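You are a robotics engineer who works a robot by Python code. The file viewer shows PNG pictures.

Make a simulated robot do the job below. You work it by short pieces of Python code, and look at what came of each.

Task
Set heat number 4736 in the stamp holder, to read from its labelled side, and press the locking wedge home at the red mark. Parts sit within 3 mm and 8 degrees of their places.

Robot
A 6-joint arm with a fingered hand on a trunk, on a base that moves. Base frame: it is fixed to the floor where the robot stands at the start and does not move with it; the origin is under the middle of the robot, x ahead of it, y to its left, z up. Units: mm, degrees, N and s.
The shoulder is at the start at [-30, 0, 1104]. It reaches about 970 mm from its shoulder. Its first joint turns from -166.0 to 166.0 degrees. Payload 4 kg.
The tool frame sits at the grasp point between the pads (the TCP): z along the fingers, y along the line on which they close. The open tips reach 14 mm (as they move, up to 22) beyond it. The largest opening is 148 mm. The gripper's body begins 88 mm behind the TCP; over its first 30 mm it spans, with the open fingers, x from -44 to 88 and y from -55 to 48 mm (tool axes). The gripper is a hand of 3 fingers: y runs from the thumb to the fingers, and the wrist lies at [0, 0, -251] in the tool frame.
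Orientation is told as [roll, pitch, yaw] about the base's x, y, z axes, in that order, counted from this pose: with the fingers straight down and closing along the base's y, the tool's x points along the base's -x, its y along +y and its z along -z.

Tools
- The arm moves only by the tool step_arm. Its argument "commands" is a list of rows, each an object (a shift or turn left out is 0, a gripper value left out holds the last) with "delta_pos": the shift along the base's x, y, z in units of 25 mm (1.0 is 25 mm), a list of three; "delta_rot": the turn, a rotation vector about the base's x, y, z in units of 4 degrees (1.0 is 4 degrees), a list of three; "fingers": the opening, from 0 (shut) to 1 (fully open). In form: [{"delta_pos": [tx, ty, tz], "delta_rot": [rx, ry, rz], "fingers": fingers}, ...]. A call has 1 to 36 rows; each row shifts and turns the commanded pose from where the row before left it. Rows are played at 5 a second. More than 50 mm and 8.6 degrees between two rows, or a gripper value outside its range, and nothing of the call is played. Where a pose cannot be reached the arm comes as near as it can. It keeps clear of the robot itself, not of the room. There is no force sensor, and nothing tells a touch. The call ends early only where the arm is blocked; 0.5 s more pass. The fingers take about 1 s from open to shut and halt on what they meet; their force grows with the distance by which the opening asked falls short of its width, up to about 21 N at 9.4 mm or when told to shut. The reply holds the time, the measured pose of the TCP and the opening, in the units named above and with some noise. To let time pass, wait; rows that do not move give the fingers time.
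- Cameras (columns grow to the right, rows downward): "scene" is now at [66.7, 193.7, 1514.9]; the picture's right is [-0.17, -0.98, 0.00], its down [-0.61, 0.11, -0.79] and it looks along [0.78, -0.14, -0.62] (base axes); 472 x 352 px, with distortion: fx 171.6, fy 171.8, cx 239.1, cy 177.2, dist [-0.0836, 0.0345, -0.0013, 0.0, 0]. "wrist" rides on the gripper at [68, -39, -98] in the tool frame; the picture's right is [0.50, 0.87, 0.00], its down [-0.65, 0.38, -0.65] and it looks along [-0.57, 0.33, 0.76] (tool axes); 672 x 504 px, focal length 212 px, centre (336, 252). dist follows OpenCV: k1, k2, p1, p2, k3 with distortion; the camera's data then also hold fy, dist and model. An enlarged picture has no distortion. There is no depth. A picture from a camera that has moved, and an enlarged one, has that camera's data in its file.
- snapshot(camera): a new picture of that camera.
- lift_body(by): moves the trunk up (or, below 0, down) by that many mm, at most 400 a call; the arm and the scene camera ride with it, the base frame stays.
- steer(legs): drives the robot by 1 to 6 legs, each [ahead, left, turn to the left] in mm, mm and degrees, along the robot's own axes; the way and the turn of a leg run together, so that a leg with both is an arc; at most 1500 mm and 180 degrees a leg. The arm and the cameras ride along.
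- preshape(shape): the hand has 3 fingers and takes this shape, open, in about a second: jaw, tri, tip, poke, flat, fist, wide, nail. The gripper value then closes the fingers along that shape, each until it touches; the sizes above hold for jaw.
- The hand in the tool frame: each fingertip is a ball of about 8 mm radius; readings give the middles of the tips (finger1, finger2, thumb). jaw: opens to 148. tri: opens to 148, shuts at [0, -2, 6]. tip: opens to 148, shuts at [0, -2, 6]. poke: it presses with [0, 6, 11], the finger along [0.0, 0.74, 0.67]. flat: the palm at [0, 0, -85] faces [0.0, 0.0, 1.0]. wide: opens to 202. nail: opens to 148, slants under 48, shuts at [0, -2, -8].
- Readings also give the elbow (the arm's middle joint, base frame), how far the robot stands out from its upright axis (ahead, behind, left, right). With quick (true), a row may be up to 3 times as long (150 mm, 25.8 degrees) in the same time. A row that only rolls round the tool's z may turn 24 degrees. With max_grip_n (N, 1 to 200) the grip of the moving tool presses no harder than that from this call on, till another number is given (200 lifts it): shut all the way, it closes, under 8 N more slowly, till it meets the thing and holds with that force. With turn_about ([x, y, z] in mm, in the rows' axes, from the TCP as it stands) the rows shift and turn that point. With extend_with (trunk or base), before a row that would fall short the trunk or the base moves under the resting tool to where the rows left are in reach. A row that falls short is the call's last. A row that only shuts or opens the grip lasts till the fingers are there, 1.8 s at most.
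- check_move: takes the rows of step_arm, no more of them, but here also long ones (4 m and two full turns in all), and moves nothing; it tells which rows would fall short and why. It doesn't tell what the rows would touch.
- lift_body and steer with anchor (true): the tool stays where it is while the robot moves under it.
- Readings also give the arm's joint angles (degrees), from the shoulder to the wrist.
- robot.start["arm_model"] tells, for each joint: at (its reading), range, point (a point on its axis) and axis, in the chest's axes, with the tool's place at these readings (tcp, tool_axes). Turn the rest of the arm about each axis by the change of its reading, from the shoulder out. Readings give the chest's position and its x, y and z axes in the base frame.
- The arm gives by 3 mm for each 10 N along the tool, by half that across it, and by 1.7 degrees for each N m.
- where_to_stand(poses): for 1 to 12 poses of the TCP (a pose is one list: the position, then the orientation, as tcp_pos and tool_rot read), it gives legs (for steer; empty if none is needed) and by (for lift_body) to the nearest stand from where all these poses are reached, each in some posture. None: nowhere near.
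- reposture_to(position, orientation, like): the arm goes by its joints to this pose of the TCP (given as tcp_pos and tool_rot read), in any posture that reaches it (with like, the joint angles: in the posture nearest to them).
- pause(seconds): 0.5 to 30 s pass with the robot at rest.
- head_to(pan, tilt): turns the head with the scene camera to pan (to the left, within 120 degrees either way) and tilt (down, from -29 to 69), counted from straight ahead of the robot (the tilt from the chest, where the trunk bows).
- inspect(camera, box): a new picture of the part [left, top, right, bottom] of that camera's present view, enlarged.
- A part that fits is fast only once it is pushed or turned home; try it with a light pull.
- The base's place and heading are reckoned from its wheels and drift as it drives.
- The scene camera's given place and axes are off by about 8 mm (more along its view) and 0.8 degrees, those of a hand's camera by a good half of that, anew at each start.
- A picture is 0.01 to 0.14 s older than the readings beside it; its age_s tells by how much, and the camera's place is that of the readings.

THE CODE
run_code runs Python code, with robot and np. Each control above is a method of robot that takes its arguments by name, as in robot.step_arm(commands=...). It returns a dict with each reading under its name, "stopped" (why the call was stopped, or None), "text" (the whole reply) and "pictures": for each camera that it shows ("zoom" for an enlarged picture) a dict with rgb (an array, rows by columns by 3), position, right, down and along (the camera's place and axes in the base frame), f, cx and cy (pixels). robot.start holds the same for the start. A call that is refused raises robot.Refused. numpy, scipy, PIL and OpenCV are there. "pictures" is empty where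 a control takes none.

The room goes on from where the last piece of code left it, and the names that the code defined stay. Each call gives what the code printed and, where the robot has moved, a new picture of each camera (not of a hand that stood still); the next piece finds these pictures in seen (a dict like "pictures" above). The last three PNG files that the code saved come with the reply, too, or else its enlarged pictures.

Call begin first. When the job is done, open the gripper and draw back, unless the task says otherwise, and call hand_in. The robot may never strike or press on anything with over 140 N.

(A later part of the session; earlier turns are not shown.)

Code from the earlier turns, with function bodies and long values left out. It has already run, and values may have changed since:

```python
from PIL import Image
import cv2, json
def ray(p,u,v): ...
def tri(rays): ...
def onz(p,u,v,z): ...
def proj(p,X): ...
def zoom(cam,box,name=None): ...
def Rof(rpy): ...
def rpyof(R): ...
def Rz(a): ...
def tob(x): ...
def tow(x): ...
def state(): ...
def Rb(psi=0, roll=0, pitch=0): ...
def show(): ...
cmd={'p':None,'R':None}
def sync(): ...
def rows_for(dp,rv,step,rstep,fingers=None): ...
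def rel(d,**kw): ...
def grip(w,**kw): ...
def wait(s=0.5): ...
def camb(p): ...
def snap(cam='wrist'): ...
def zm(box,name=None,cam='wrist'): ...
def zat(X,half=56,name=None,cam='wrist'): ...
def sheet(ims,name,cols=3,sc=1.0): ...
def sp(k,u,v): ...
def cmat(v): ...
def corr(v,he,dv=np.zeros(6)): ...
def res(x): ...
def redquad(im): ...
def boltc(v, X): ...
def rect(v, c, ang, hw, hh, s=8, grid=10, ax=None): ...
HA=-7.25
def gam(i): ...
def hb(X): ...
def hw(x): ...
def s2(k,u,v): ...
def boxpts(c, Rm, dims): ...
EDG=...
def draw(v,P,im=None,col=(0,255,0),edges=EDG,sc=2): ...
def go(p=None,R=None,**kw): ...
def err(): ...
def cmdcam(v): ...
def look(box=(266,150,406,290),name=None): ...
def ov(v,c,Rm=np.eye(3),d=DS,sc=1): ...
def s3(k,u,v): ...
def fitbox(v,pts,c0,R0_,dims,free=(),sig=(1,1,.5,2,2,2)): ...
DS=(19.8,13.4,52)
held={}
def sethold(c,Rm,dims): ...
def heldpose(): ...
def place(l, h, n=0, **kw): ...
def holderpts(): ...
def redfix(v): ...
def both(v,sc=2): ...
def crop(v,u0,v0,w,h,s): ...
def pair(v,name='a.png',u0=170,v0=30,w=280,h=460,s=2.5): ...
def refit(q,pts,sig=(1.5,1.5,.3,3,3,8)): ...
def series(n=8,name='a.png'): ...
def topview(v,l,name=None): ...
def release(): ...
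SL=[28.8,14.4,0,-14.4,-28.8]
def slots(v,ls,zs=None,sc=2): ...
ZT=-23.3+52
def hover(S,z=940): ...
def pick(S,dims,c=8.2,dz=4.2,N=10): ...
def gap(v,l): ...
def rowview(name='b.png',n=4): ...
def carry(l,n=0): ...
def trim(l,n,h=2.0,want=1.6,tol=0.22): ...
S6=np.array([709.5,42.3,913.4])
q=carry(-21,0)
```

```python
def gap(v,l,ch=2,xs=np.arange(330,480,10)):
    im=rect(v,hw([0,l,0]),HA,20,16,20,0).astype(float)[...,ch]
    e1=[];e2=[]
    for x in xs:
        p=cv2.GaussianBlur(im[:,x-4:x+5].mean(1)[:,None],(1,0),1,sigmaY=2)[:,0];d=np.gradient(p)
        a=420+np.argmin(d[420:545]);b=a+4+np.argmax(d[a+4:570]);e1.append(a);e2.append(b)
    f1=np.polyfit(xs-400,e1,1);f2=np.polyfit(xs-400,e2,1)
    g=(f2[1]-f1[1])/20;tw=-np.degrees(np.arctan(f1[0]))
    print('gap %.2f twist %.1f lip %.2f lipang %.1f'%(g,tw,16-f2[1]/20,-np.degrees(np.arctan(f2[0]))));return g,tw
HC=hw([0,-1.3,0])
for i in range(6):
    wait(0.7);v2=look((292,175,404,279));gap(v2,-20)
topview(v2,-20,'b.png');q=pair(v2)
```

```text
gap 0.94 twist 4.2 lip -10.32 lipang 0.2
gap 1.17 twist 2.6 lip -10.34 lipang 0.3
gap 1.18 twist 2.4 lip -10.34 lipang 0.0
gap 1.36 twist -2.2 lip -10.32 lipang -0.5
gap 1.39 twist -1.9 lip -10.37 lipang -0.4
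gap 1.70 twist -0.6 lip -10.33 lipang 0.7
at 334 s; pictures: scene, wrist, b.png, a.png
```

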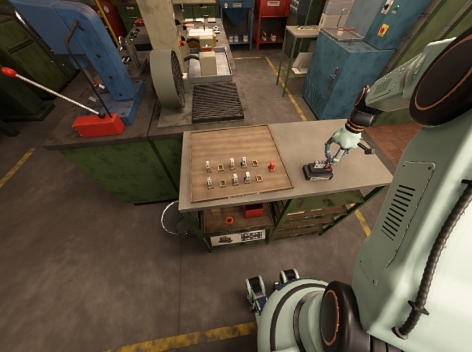

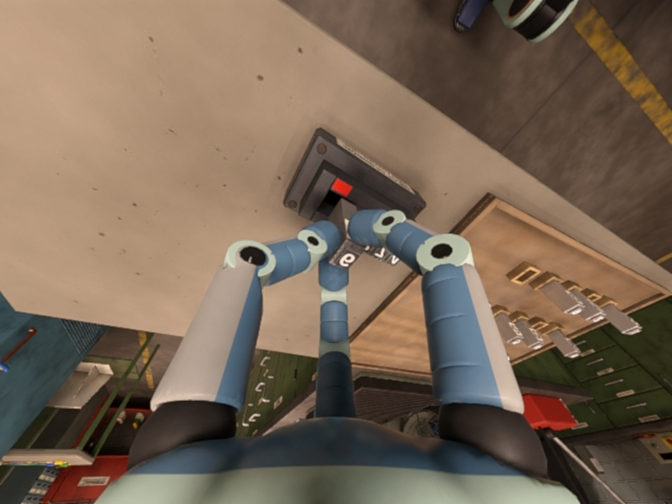

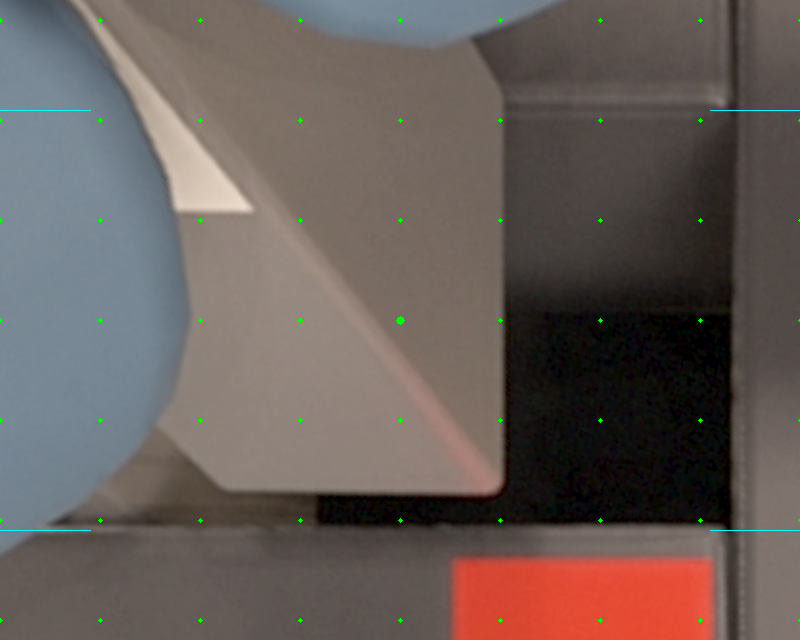

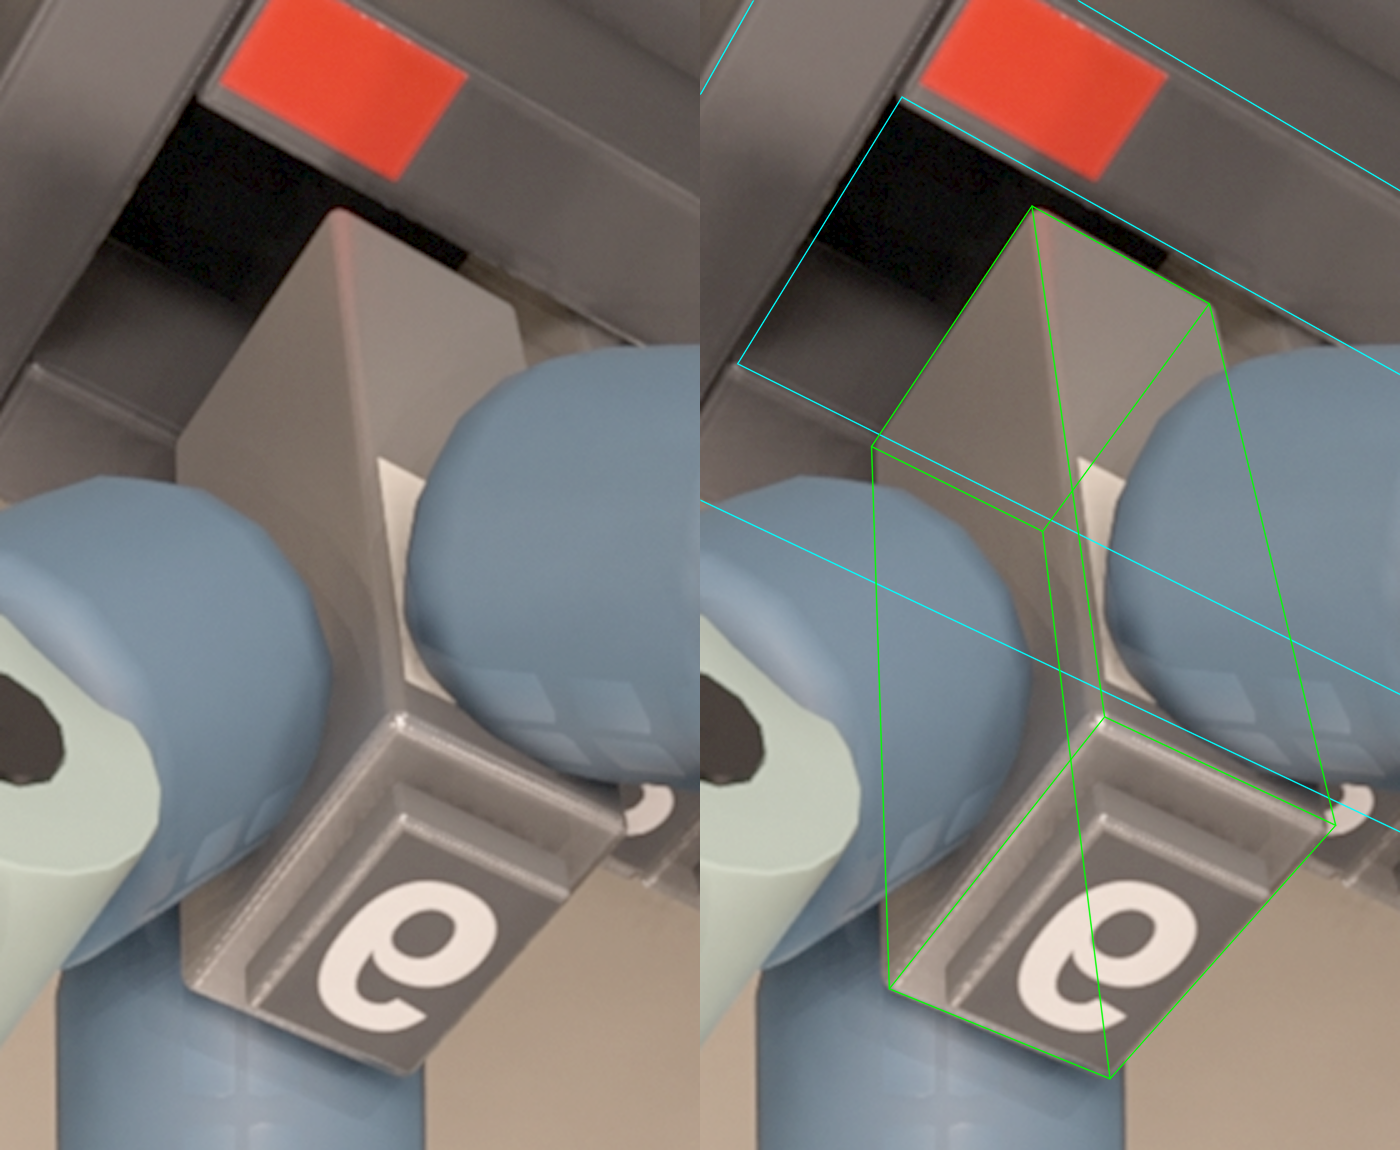

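```python
refit(q,dict(bFR=(338,205),bFL=(515,303),bBR=(176,443),tFR=(398,715),tFL=(628,825),tBR=(182,985),tBL=(407,1078)))
def enter(l,n,h=2.0,want=1.5,tol=0.3,tries=12,**kw):
    place(l,h,n,step=1.5,quiet=True)
    for i in range(tries):
        wait(0.6)
        v2=look((292,175,404,279));g,tw=gap(v2,l,**kw)
        if abs(g-want)<tol and abs(tw)<1.6:
            place(l,-2.5,n,step=2.3);wait(0.5);print('n',n,err().round(1));return n,True
        if abs(tw)<1.6:
            n+=np.clip(want-g,-1,1)*0.7;place(l,h,n,quiet=True)
    return n,False
NO,ok=enter(-20.5,0.5);print(NO,ok)
v2=look((292,175,404,279))
topview(v2,-20.5,'b.png');q=pair(v2)
```

```text
fit dpos [ 0.05 -0.3  -0.02] rot [0.68 0.29 0.1 ] dims [] rms 1.01
bottom in holder [ -0.26 -19.41   3.49] rot [0.64 0.38 0.1 ]
gap 1.22 twist -0.6 lip -9.65 lipang -0.8
tcp [ 614.9 -253.1  951.1] psi,roll,pitch [-5.9  2.4  1.4] w 11.5 tips [[15.1, 6.9, 5.1], [-15.0, 7.2, 5.3], [-0.2, -6.4, 5.1]] base [150.6, 77.0, 27.2] stop None
n 0.5 [-0.1  0.9  0.5  0.3  0.3  0.1]
0.5 True
at 337 s; pictures: scene, wrist, b.png, a.png
```

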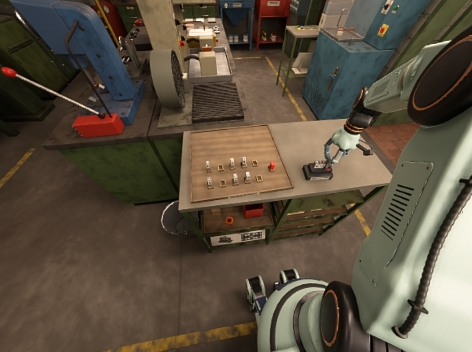

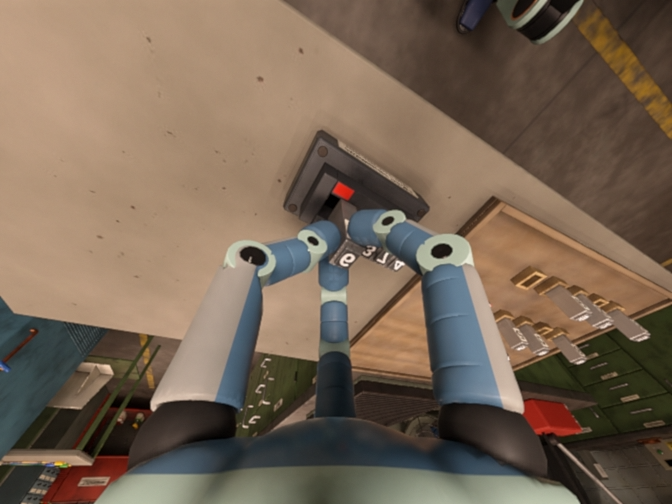

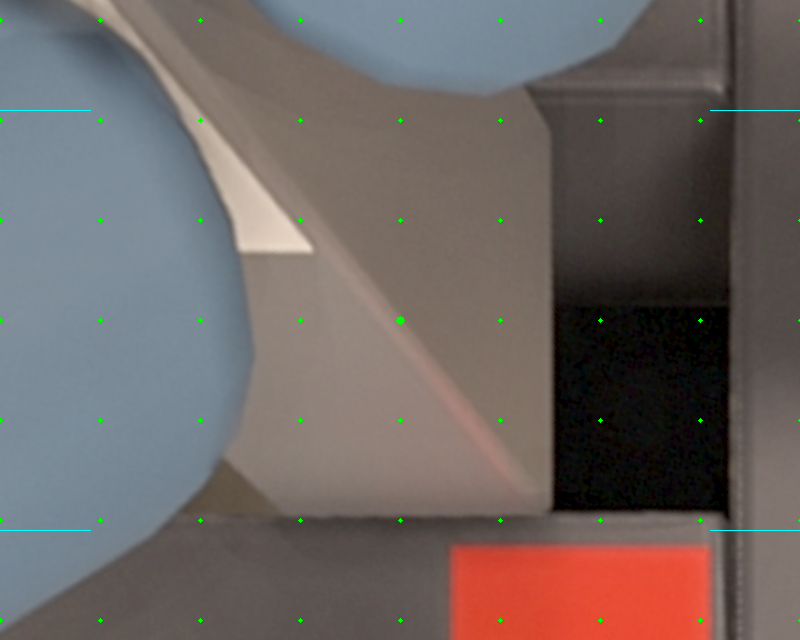

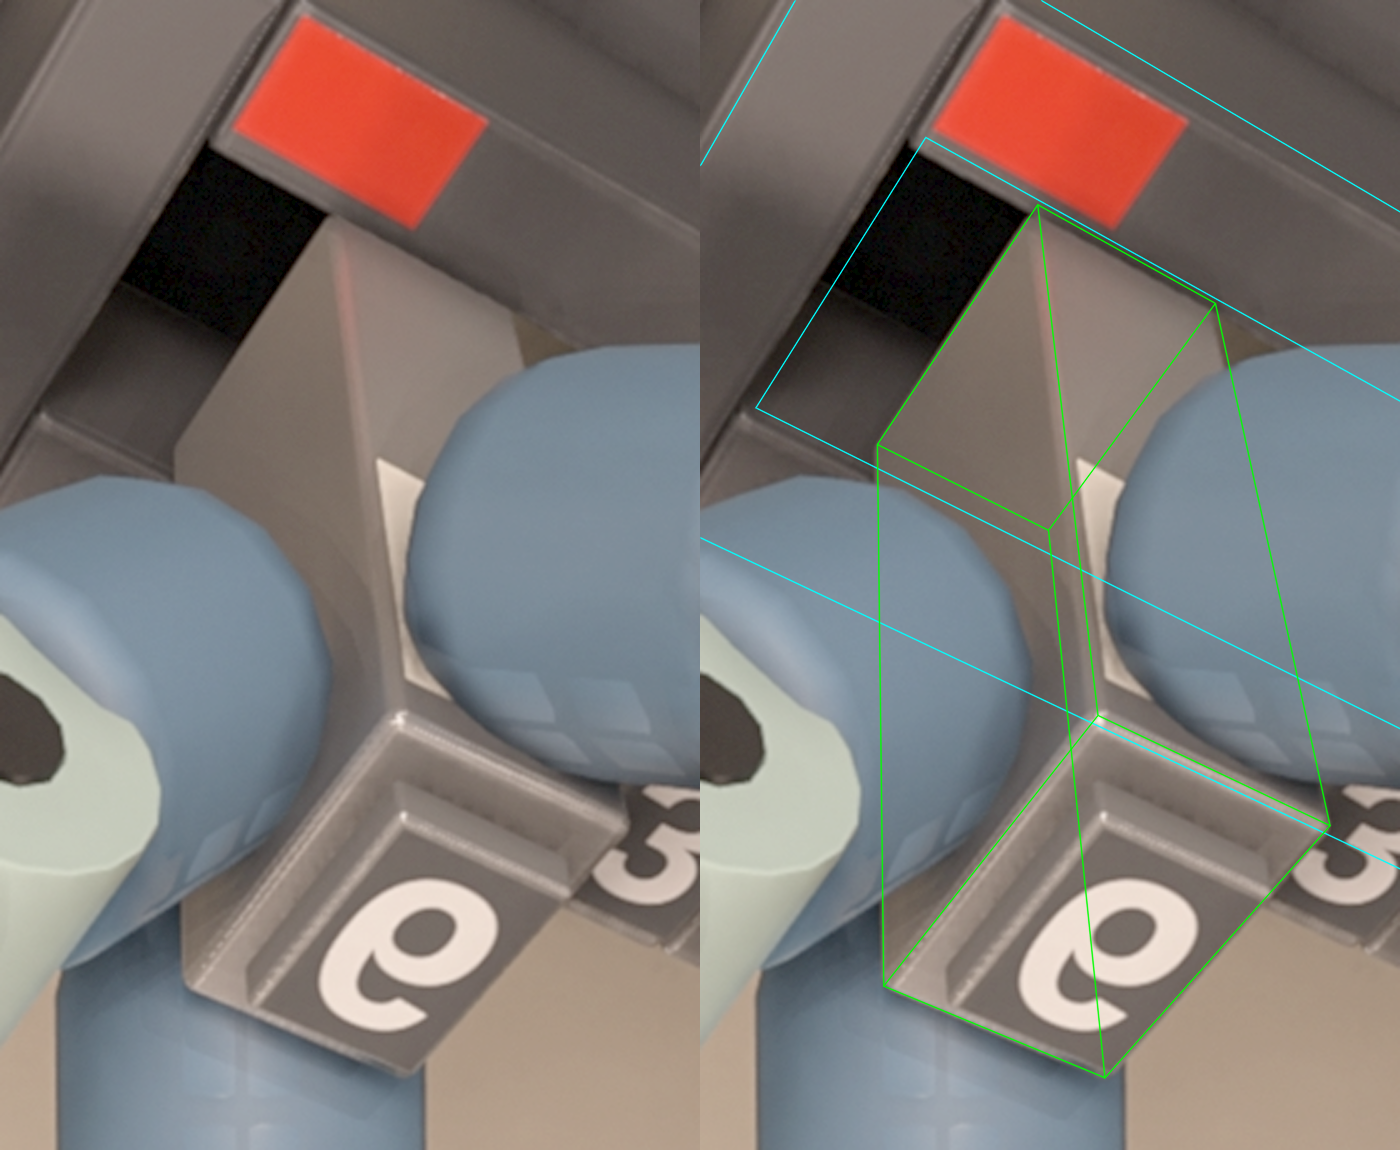

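```python
HC=hw([0,-0.9,0])
place(-19.5,-12,NO+0.2,step=3);print(err().round(1))
place(-17,-20.5,NO+0.2,step=3);print(err().round(1))
place(-13.7,-21.5,NO+0.2,step=1.5);wait(0.5);print(err().round(1))
place(-13.7,-24,NO+0.2,step=1.5);wait(0.5);print(err().round(1))
v=look((266,150,426,310));redfix(v)
Image.fromarray(draw(v,boxpts(*heldpose(),DS),slots(v,SL[:3]),col=(255,255,0))).save('a.png')
```

```text
tcp [ 615.6 -252.3  942.8] psi,roll,pitch [-5.8  2.2  1.3] w 11.4 tips [[16.7, 6.3, 5.1], [-15.3, 8.1, 5.5], [-0.2, -6.4, 5.1]] base [150.6, 77.0, 27.2] stop None
[0.4 1.7 1.5 0.4 0.2 0.2]
tcp [ 616.6 -250.   933.2] psi,roll,pitch [-5.8  2.3  1.3] w 11.5 tips [[15.6, 7.6, 5.8], [-14.9, 7.4, 5.2], [-0.2, -6.4, 5.1]] base [150.6, 77.0, 27.2] stop None
[1.2 1.6 0.4 0.5 0.2 0.2]
tcp [ 615.5 -246.3  931.8] psi,roll,pitch [-5.8  2.3  1.3] w 12.1 tips [[15.6, 7.6, 5.8], [-14.9, 7.4, 5.2], [-0.2, -6.4, 5.1]] base [150.6, 77.0, 27.2] stop None
[-0.3  2.1  0.   0.5  0.2  0.2]
tcp [ 615.2 -246.4  929.9] psi,roll,pitch [-5.8  2.2  1.3] w 10.6 tips [[15.3, 8.2, 5.3], [-16.1, 6.7, 5.1], [-0.2, -6.4, 5.1]] base [150.6, 77.0, 27.2] stop None
[-0.7  1.9  0.6  0.4  0.2  0.2]
holder seen off by (n,l) [0.7  0.48] red size [ 8.17 12.9 ]
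at 342 s; pictures: scene, wrist, a.png
```

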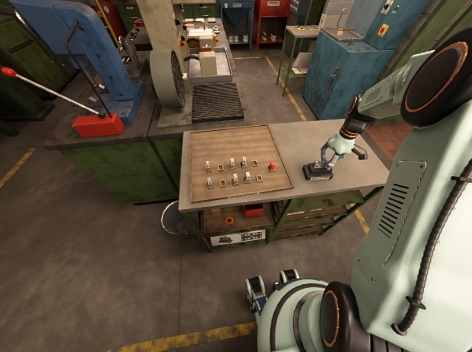

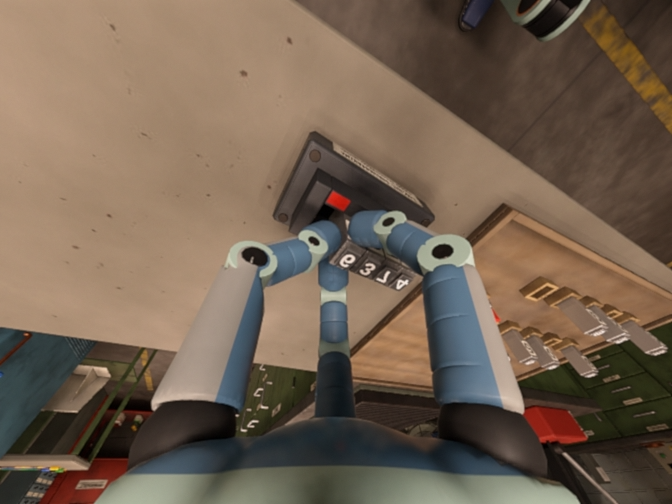

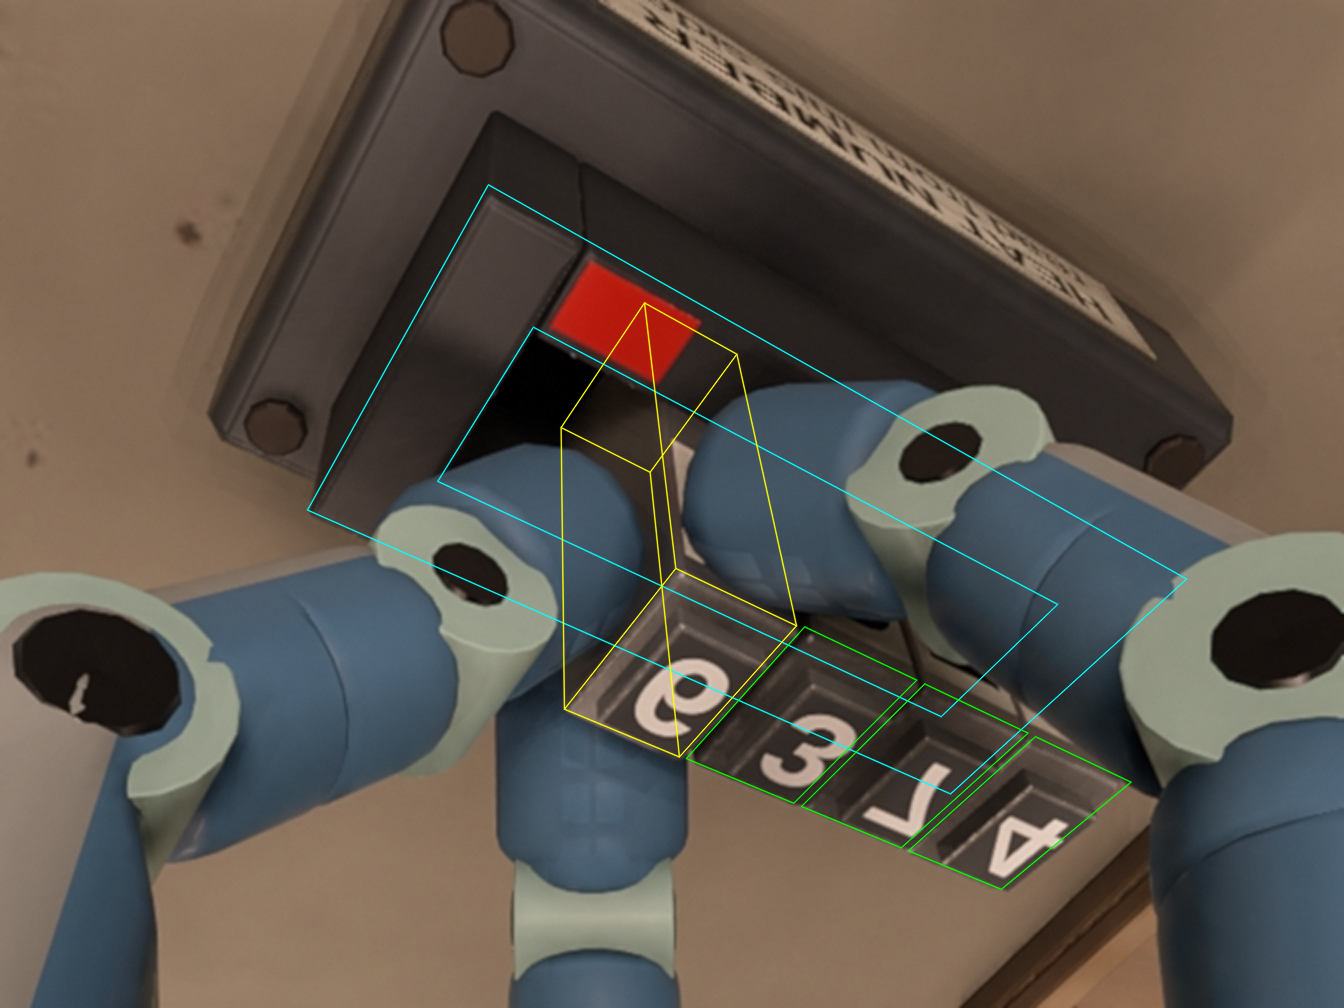

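```python
release()
rel([0,0,35],step=8);wait(0.6)
v=look((256,130,436,310));d=redfix(v)
im=gam(rect(v,hw([d[0],d[1],ZT]),HA,42,18,16,0))
for l in SL[:4]: cv2.rectangle(im,(int((42-l-6.7)*16),int((18-9.9)*16)),(int((42-l+6.7)*16),int((18+9.9)*16)),(0,255,255),1)
sheet([im,v['rgb']],'b.png',1)
SW=np.array([670.5,-24.5,902])
go([cmd['p'][0],cmd['p'][1],995],step=20,quiet=True)
go([SW[0],SW[1],995],Rb(0),step=30,fingers=0.3,quiet=True)
wv=[]
for psi,z in [(0,940),(-60,940),(-120,940),(-180,940),(-90,940),(0,940)]:
    go([SW[0],SW[1],z],Rb(psi),rstep=8,step=15);wait(0.8)
    wv.append(look((280,160,392,244)))
sheet([x['rgb'] for x in wv[:4]],'a.png',2,1.2)
```

```text
tcp [ 615.1 -246.3  930.3] psi,roll,pitch [-5.8  2.5  1.5] w 39.1 tips [[24.2, 12.8, 6.1], [-23.3, 14.0, 5.8], [-0.7, -28.4, 5.9]] base [150.6, 77.0, 27.2] stop None
tcp [ 615.9 -247.4  966.1] psi,roll,pitch [-5.8  2.5  1.5] w 39.1 tips [[24.2, 12.8, 6.1], [-23.3, 14.0, 5.8], [-0.7, -28.4, 5.9]] base [150.6, 77.0, 27.2] stop None
holder seen off by (n,l) [0.49 0.82] red size [ 8.09 12.94]
tcp [670.  -22.7 940.3] psi,roll,pitch [0.1 0.3 0.4] w 43.9 tips [[25.9, 15.2, 5.7], [-26.0, 14.5, 5.5], [-0.8, -30.4, 5.8]] base [150.6, 77.0, 27.2] stop None
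tcp [670.9 -23.5 941.5] psi,roll,pitch [-60.    0.3  -0.1] w 43.9 tips [[25.9, 15.2, 5.7], [-26.0, 14.5, 5.5], [-0.8, -30.4, 5.8]] base [150.6, 77.0, 27.2] stop None
tcp [669.9 -23.1 940.1] psi,roll,pitch [-120.1    0.1   -0.3] w 43.9 tips [[25.9, 15.2, 5.7], [-26.0, 14.5, 5.5], [-0.8, -30.4, 5.8]] base [150.6, 77.0, 27.2] stop None
tcp [669.9 -23.3 941.3] psi,roll,pitch [179.9  -0.1   0. ] w 43.9 tips [[25.9, 15.2, 5.7], [-26.0, 14.5, 5.5], [-0.8, -30.4, 5.8]] base [150.6, 77.0, 27.2] stop None
tcp [668.7 -21.8 941.4] psi,roll,pitch [-89.9   0.3  -0.4] w 43.9 tips [[25.9, 15.2, 5.7], [-26.0, 14.5, 5.5], [-0.8, -30.4, 5.8]] base [150.6, 77.0, 27.2] stop None
tcp [671.3 -22.8 941.3] psi,roll,pitch [0.2 0.2 0.2] w 43.9 tips [[25.9, 15.2, 5.7], [-26.0, 14.5, 5.5], [-0.8, -30.4, 5.8]] base [150.6, 77.0, 27.2] stop None
at 367 s; pictures: scene, wrist, b.png, a.png
```

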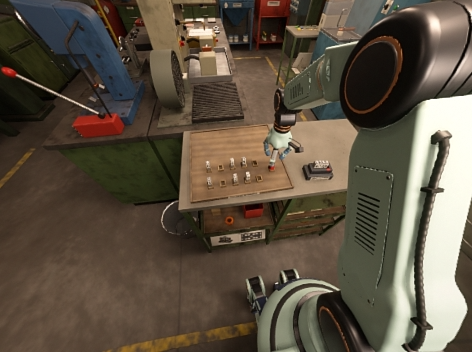

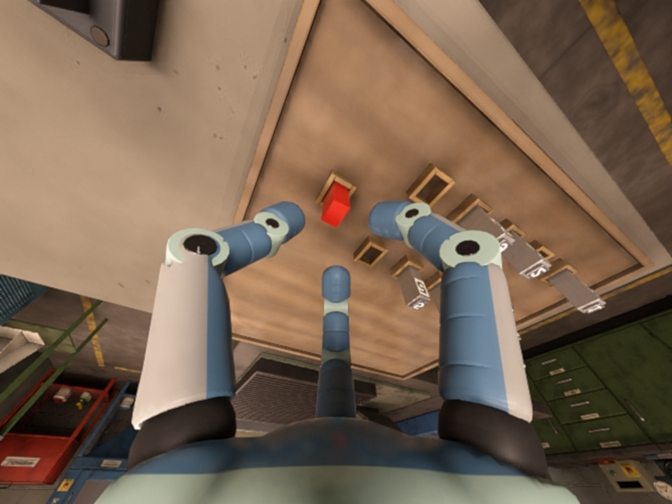

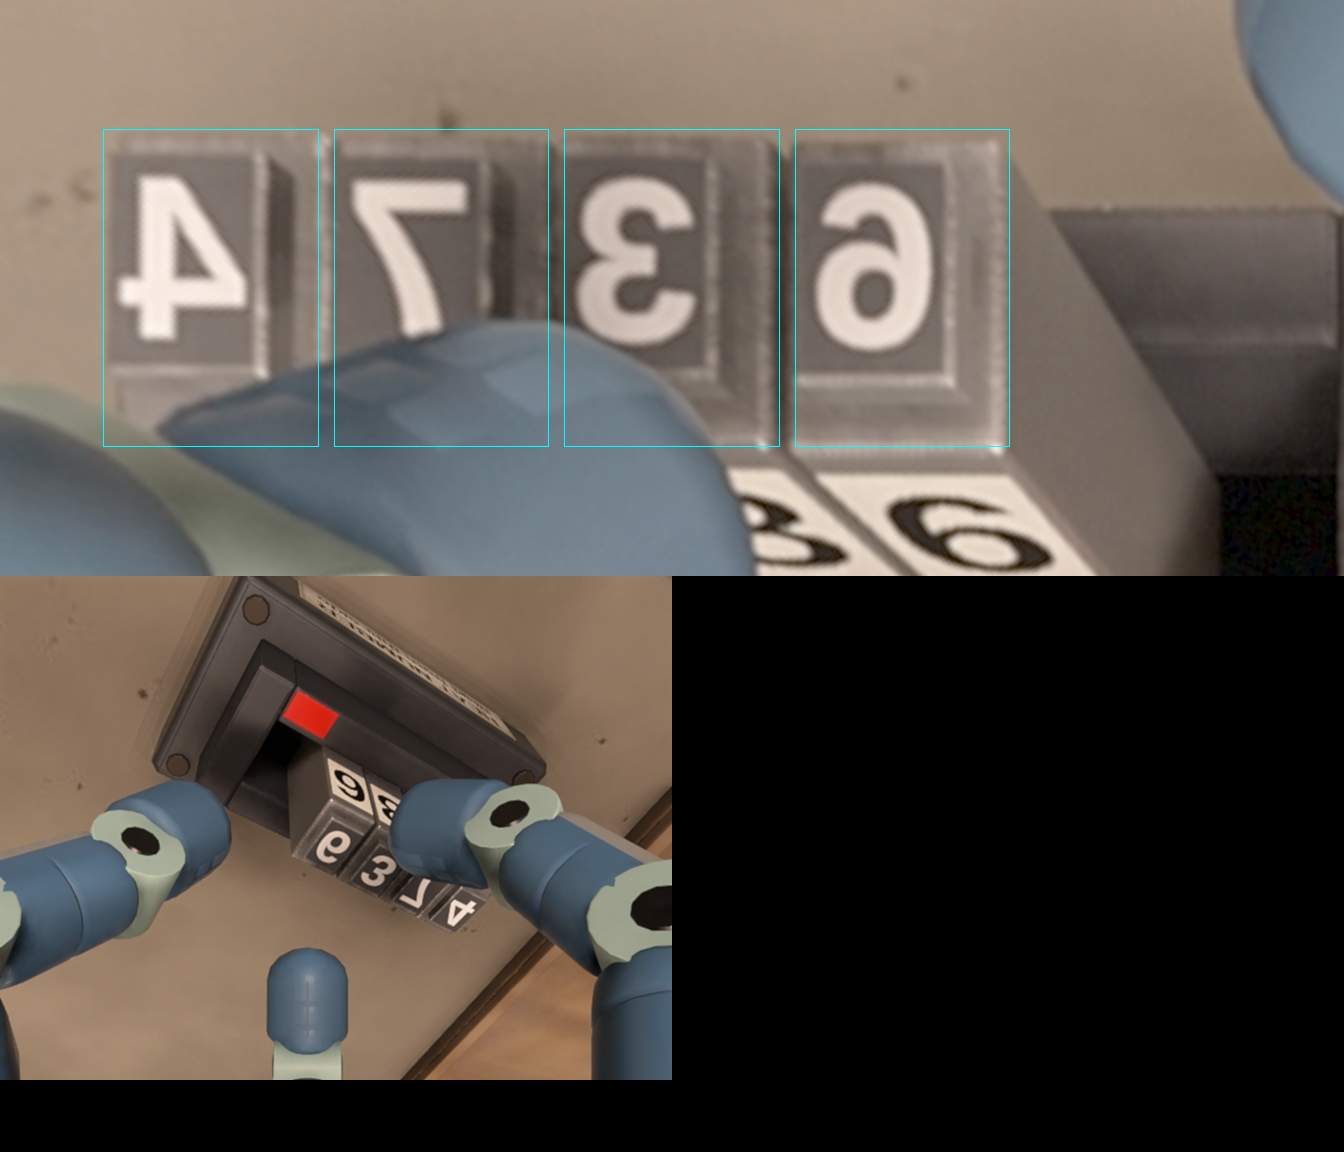

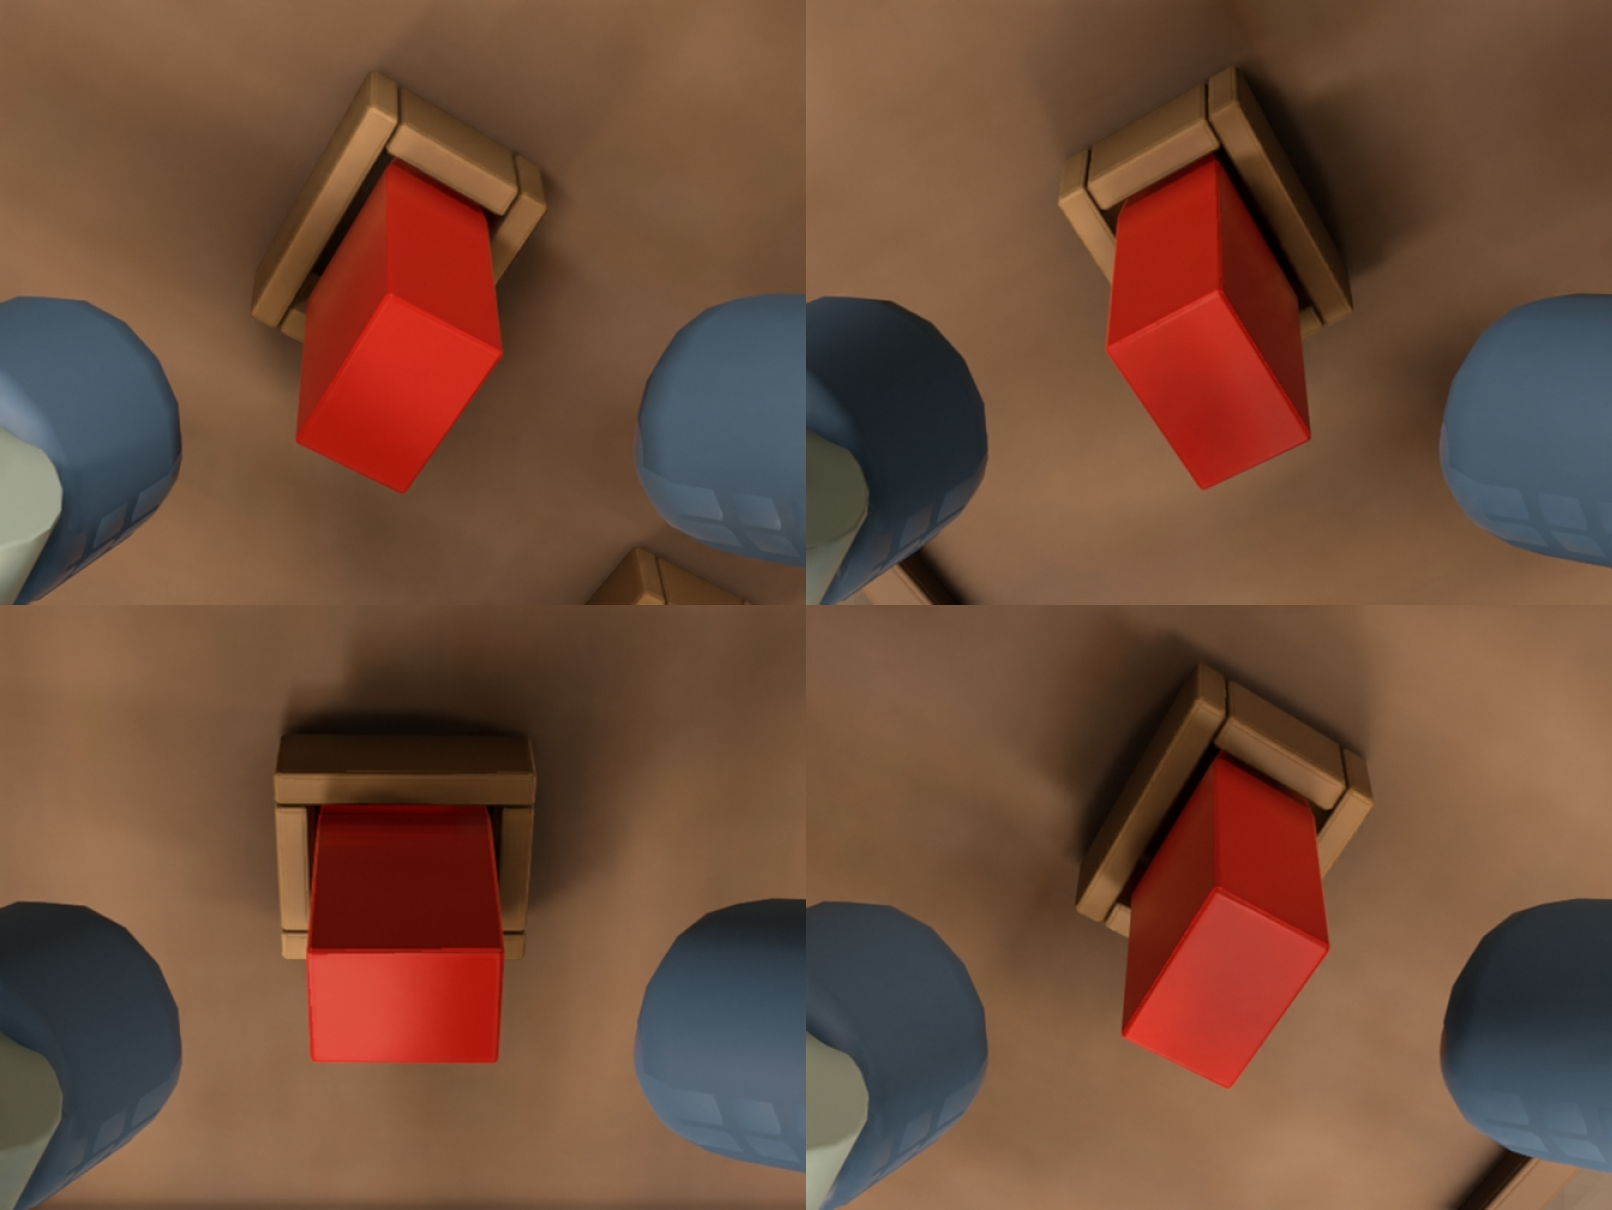

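```python
def s4(k,u,v): return ray(wv[k],(u-(k%2)*806+.5)/1.2,(v-(k//2)*605+.5)/1.2)
C={}
C['tFL']=tri([s4(0,503,353),s4(1,1219,290),s4(2,307,952),s4(3,1122,1035)])
C['tBL']=tri([s4(0,403,494),s4(1,1311,438),s4(2,504,952),s4(3,1218,887)])
C['tFR']=tri([s4(0,390,292),s4(1,1106,348),s4(2,312,1061),s4(3,1229,1088)])
C['tBR']=tri([s4(0,296,440),s4(1,1202,490),s4(2,498,1061),s4(3,1330,947)])
for k in C: print(k,C[k])
print(np.mean([C[k][0] for k in C],0))
print('taper FL',tri([s4(0,487,219),s4(1,1217,170),s4(2,317,822)]))
print('sock FL',tri([s4(0,538,168),s4(1,1233,66),s4(2,283,735)]),'BL',tri([s4(2,531,736),s4(3,1201,663)]))
```

```text
tFL (array([661.296, -18.616, 902.611]), [0.4, 0.6, 0.8, 0.7])
tBL (array([680.895, -18.684, 902.568]), [0.5, 0.7, 0.7, 0.6])
tFR (array([661.266, -31.612, 902.481]), [0.3, 0.6, 0.7, 0.6])
tBR (array([680.866, -31.72 , 902.418]), [0.4, 0.5, 0.6, 0.6])
[671.081 -25.158 902.519]
taper FL (array([660.841, -18.786, 873.496]), [0.5, 0.5, 0.4])
sock FL (array([656.295, -13.632, 860.981]), [0.8, 0.6, 0.3]) BL (array([685.611, -14.414, 858.492]), [0.3, 0.3])
at 367 s; pictures: none, as the robot has not moved
```

```python
DW=(19.8,13.3,41.5)
SW=np.array([671.0,-25.2,902.6])
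go([SW[0],SW[1]-8.2,930],Rb(0),fingers=0.27,step=10)
q=pick(SW,DW,dz=2.2)
```

```text
tcp [670.1 -31.8 929.9] psi,roll,pitch [0.1 0.2 0.2] w 40.1 tips [[23.9, 13.4, 6.1], [-24.1, 14.6, 6.2], [0.1, -28.5, 6.1]] base [150.6, 77.0, 27.2] stop None
tcp [670.2 -32.3 900. ] psi,roll,pitch [0.1 0.2 0.2] w 40.1 tips [[23.9, 13.4, 6.1], [-24.1, 14.6, 6.2], [0.1, -28.5, 6.1]] base [150.6, 77.0, 27.2] stop None
tcp [670.1 -32.2 899.8] psi,roll,pitch [0.1 0.2 0.2] w 11.4 tips [[16.6, 7.4, 4.7], [-15.8, 8.0, 5.0], [0.8, -5.0, 5.4]] base [150.6, 77.0, 27.2] stop None
tcp [670.2 -32.2 899.9] psi,roll,pitch [0.1 0.2 0.2] w 11.7 tips [[16.6, 7.4, 4.7], [-15.8, 8.0, 5.0], [-0.5, -5.1, 3.9]] base [150.6, 77.0, 27.2] stop None
tcp [670.6 -31.3 932. ] psi,roll,pitch [0.1 0.2 0.2] w 11.7 tips [[15.5, 8.6, 5.0], [-15.8, 8.0, 5.0], [-0.5, -5.1, 3.9]] base [150.6, 77.0, 27.2] stop None
at 378 s; pictures: scene, wrist, b.png, a.png
```

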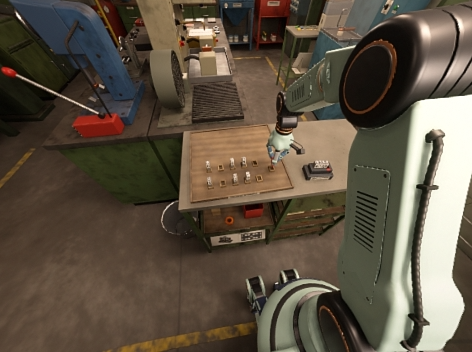

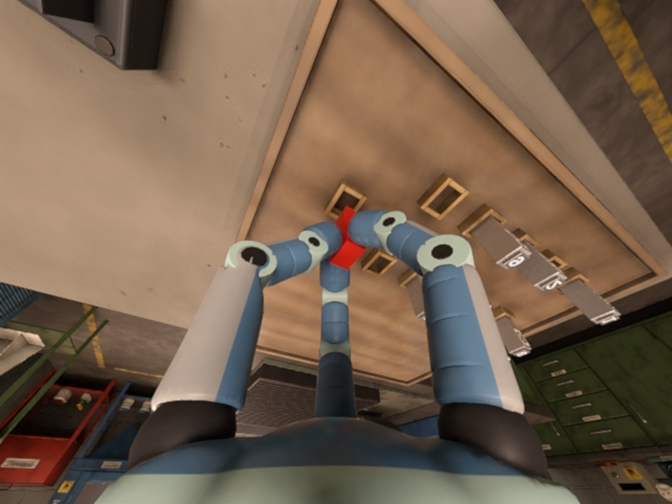

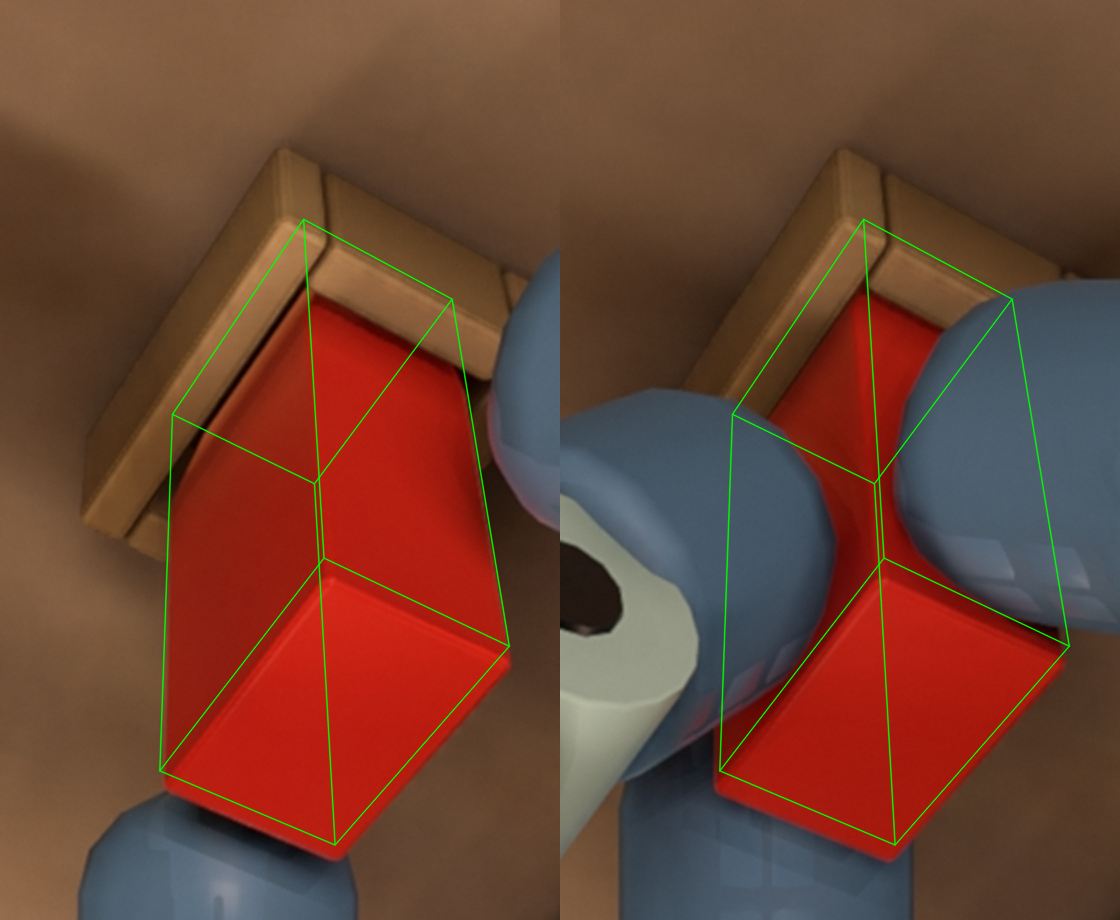

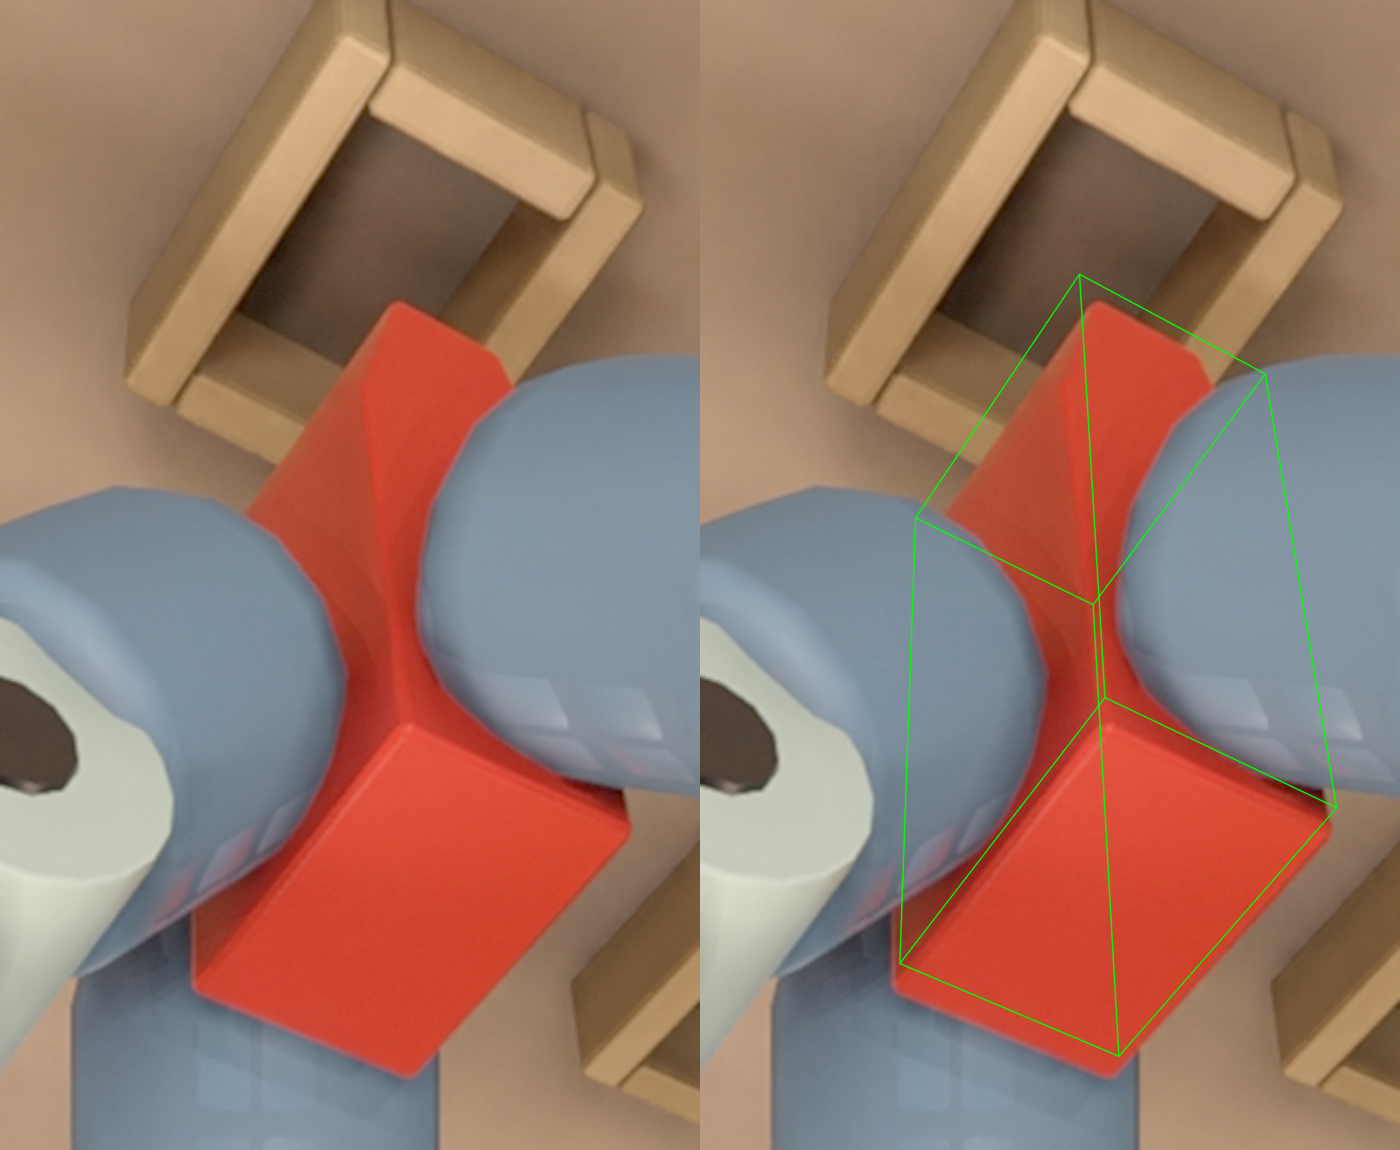

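```python
_boxpts=boxpts
def boxpts(c,Rm,dims):
    P=_boxpts(c,Rm,dims)
    if len(dims)>3:
        for a,sa in (('F',-1),('B',1)):
            for b,sb in (('R',-1),('L',1)):
                P['b'+a+b]=np.array(c)+Rm@np.array([sa*dims[0]/2,sb*dims[3]/2,-dims[2]])
                P['m'+a+b]=np.array(c)+Rm@np.array([sa*dims[0]/2,sb*dims[1]/2,-dims[4]])
    return P
c0,R0_=heldpose()
ptsW=dict(bFR=(397,298),bFL=(498,353),mFR=(361,378),tFR=(410,721),tFL=(633,828),tBR=(192,988),tBL=(413,1080))
for L in (40,42):
    c,Rm=fitbox(q,ptsW,c0+[0,0,1.0],R0_,(19.8,13.3,L,7.6,29),free=(3,4),sig=np.array((1.5,1.5,.8,3,3,8))/2.5)
```

```text
fit dpos [-0.5  -0.61  1.5 ] rot [-3.23  0.52 -0.91] dims [-0.43  0.34] rms 2.71
fit dpos [ 0.07 -0.22  0.76] rot [-2.33 -0.46 -1.02] dims [-0.32  1.61] rms 2.03
at 378 s; pictures: none, as the robot has not moved
```

```python
DW=(19.8,13.3,42,7.3,30.5)
sethold(c,Rm,DW)
HC=hw([0.5,0.6,0])
go([cmd['p'][0],cmd['p'][1],1000],step=15,quiet=True)
place(-32,55,0,step=20,quiet=True)
place(-32,36,0,step=8,quiet=True);wait(1.5)
v=look((266,140,406,290))
EDW=EDG[:8]+[('t'+k,'m'+k) for k in('FR','FL','BL','BR')]+[('b'+k,'m'+k) for k in('FR','FL','BL','BR')]
def both(v,sc=2):
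    im=draw(v,holderpts(),col=(0,255,255),edges=EDG[:8],sc=sc)
    draw(v,boxpts(hw([0,-14,ZT]),Rz(HA),DS),im,col=(255,255,0),edges=EDG[:4]+[('tFR','bFR'),('tBR','bBR')],sc=sc)
    return draw(v,boxpts(*heldpose(),held['d']),im,sc=sc,edges=EDW)
Image.fromarray(both(v)).save('a.png');show()
```

```text
tcp [ 612.9 -265.3  980.8] psi,roll,pitch [-6.3  2.3  0.5] w 11.6 tips [[15.5, 8.6, 5.0], [-14.8, 6.4, 3.5], [0.3, -6.5, 5.1]] base [150.6, 77.0, 27.2] stop None
at 384 s; pictures: scene, wrist, a.png
```

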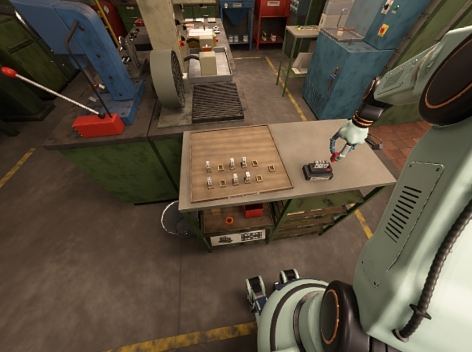

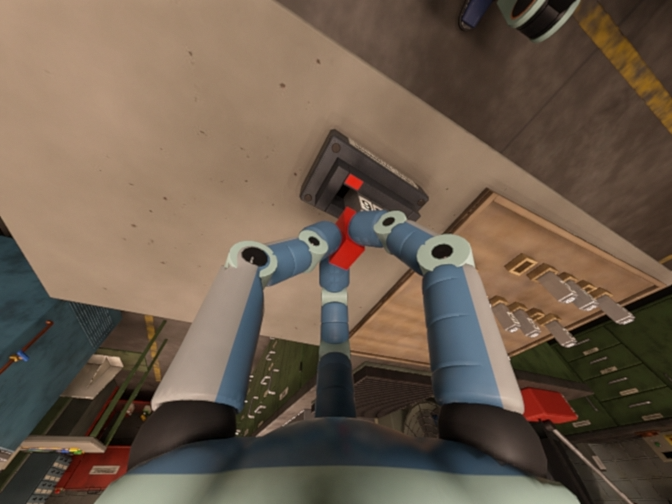

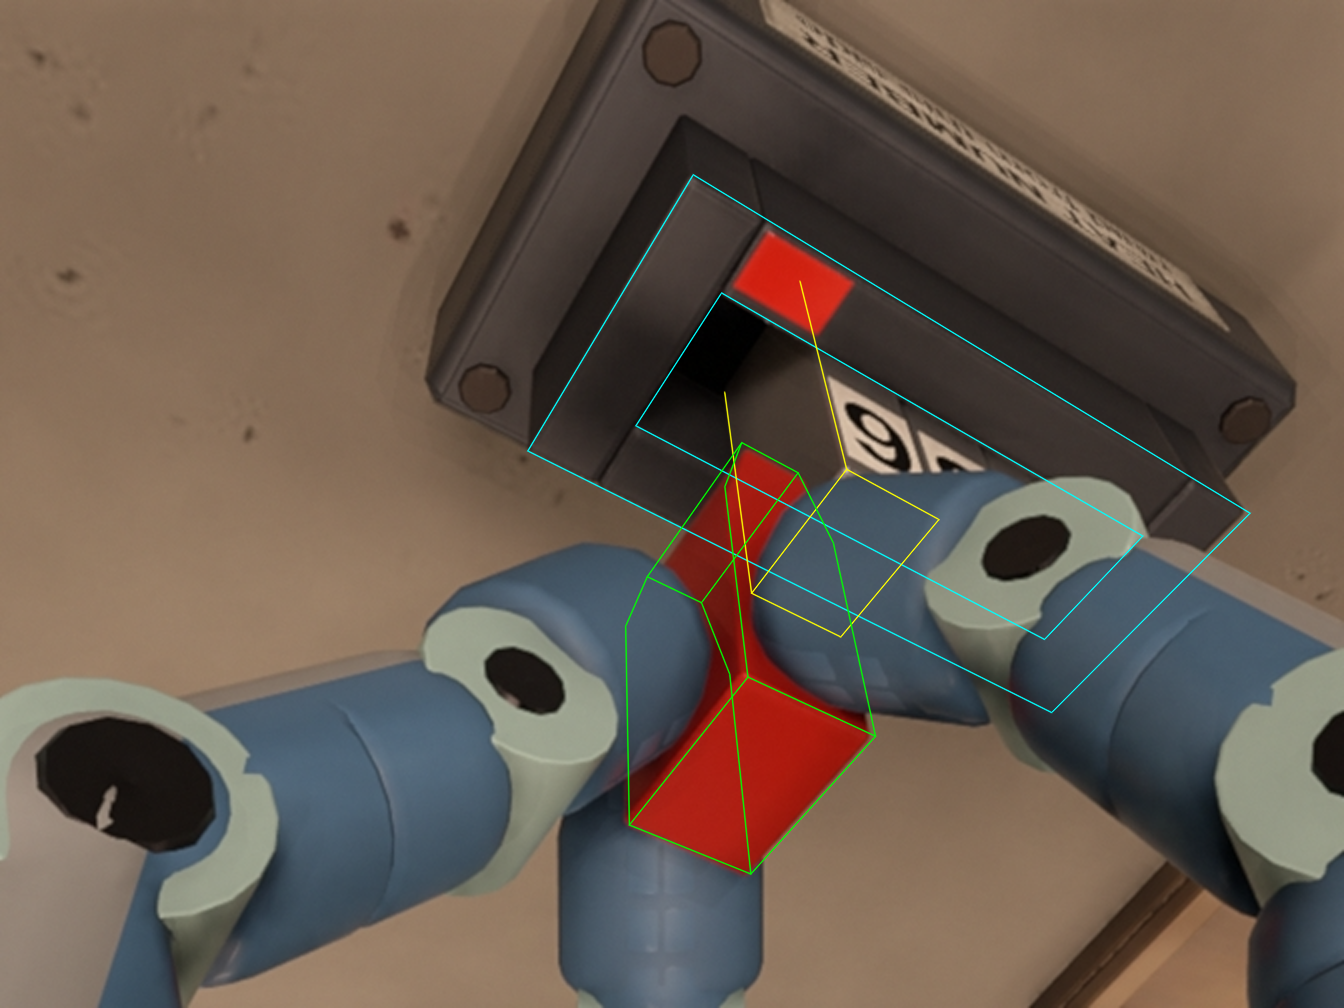

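```python
place(-30.5,12,0,step=5,quiet=True)
place(-30,3.5,0,step=3);wait(1.5)
v2=look((292,175,404,279));topview(v2,-30,'b.png');q=pair(v2)
```

```text
tcp [ 614.5 -262.2  950.3] psi,roll,pitch [-6.2  2.2  0.6] w 11.8 tips [[15.5, 8.6, 5.0], [-14.7, 8.2, 4.7], [0.4, -4.7, 4.3]] base [150.6, 77.0, 27.2] stop None
at 388 s; pictures: scene, wrist, b.png, a.png
```

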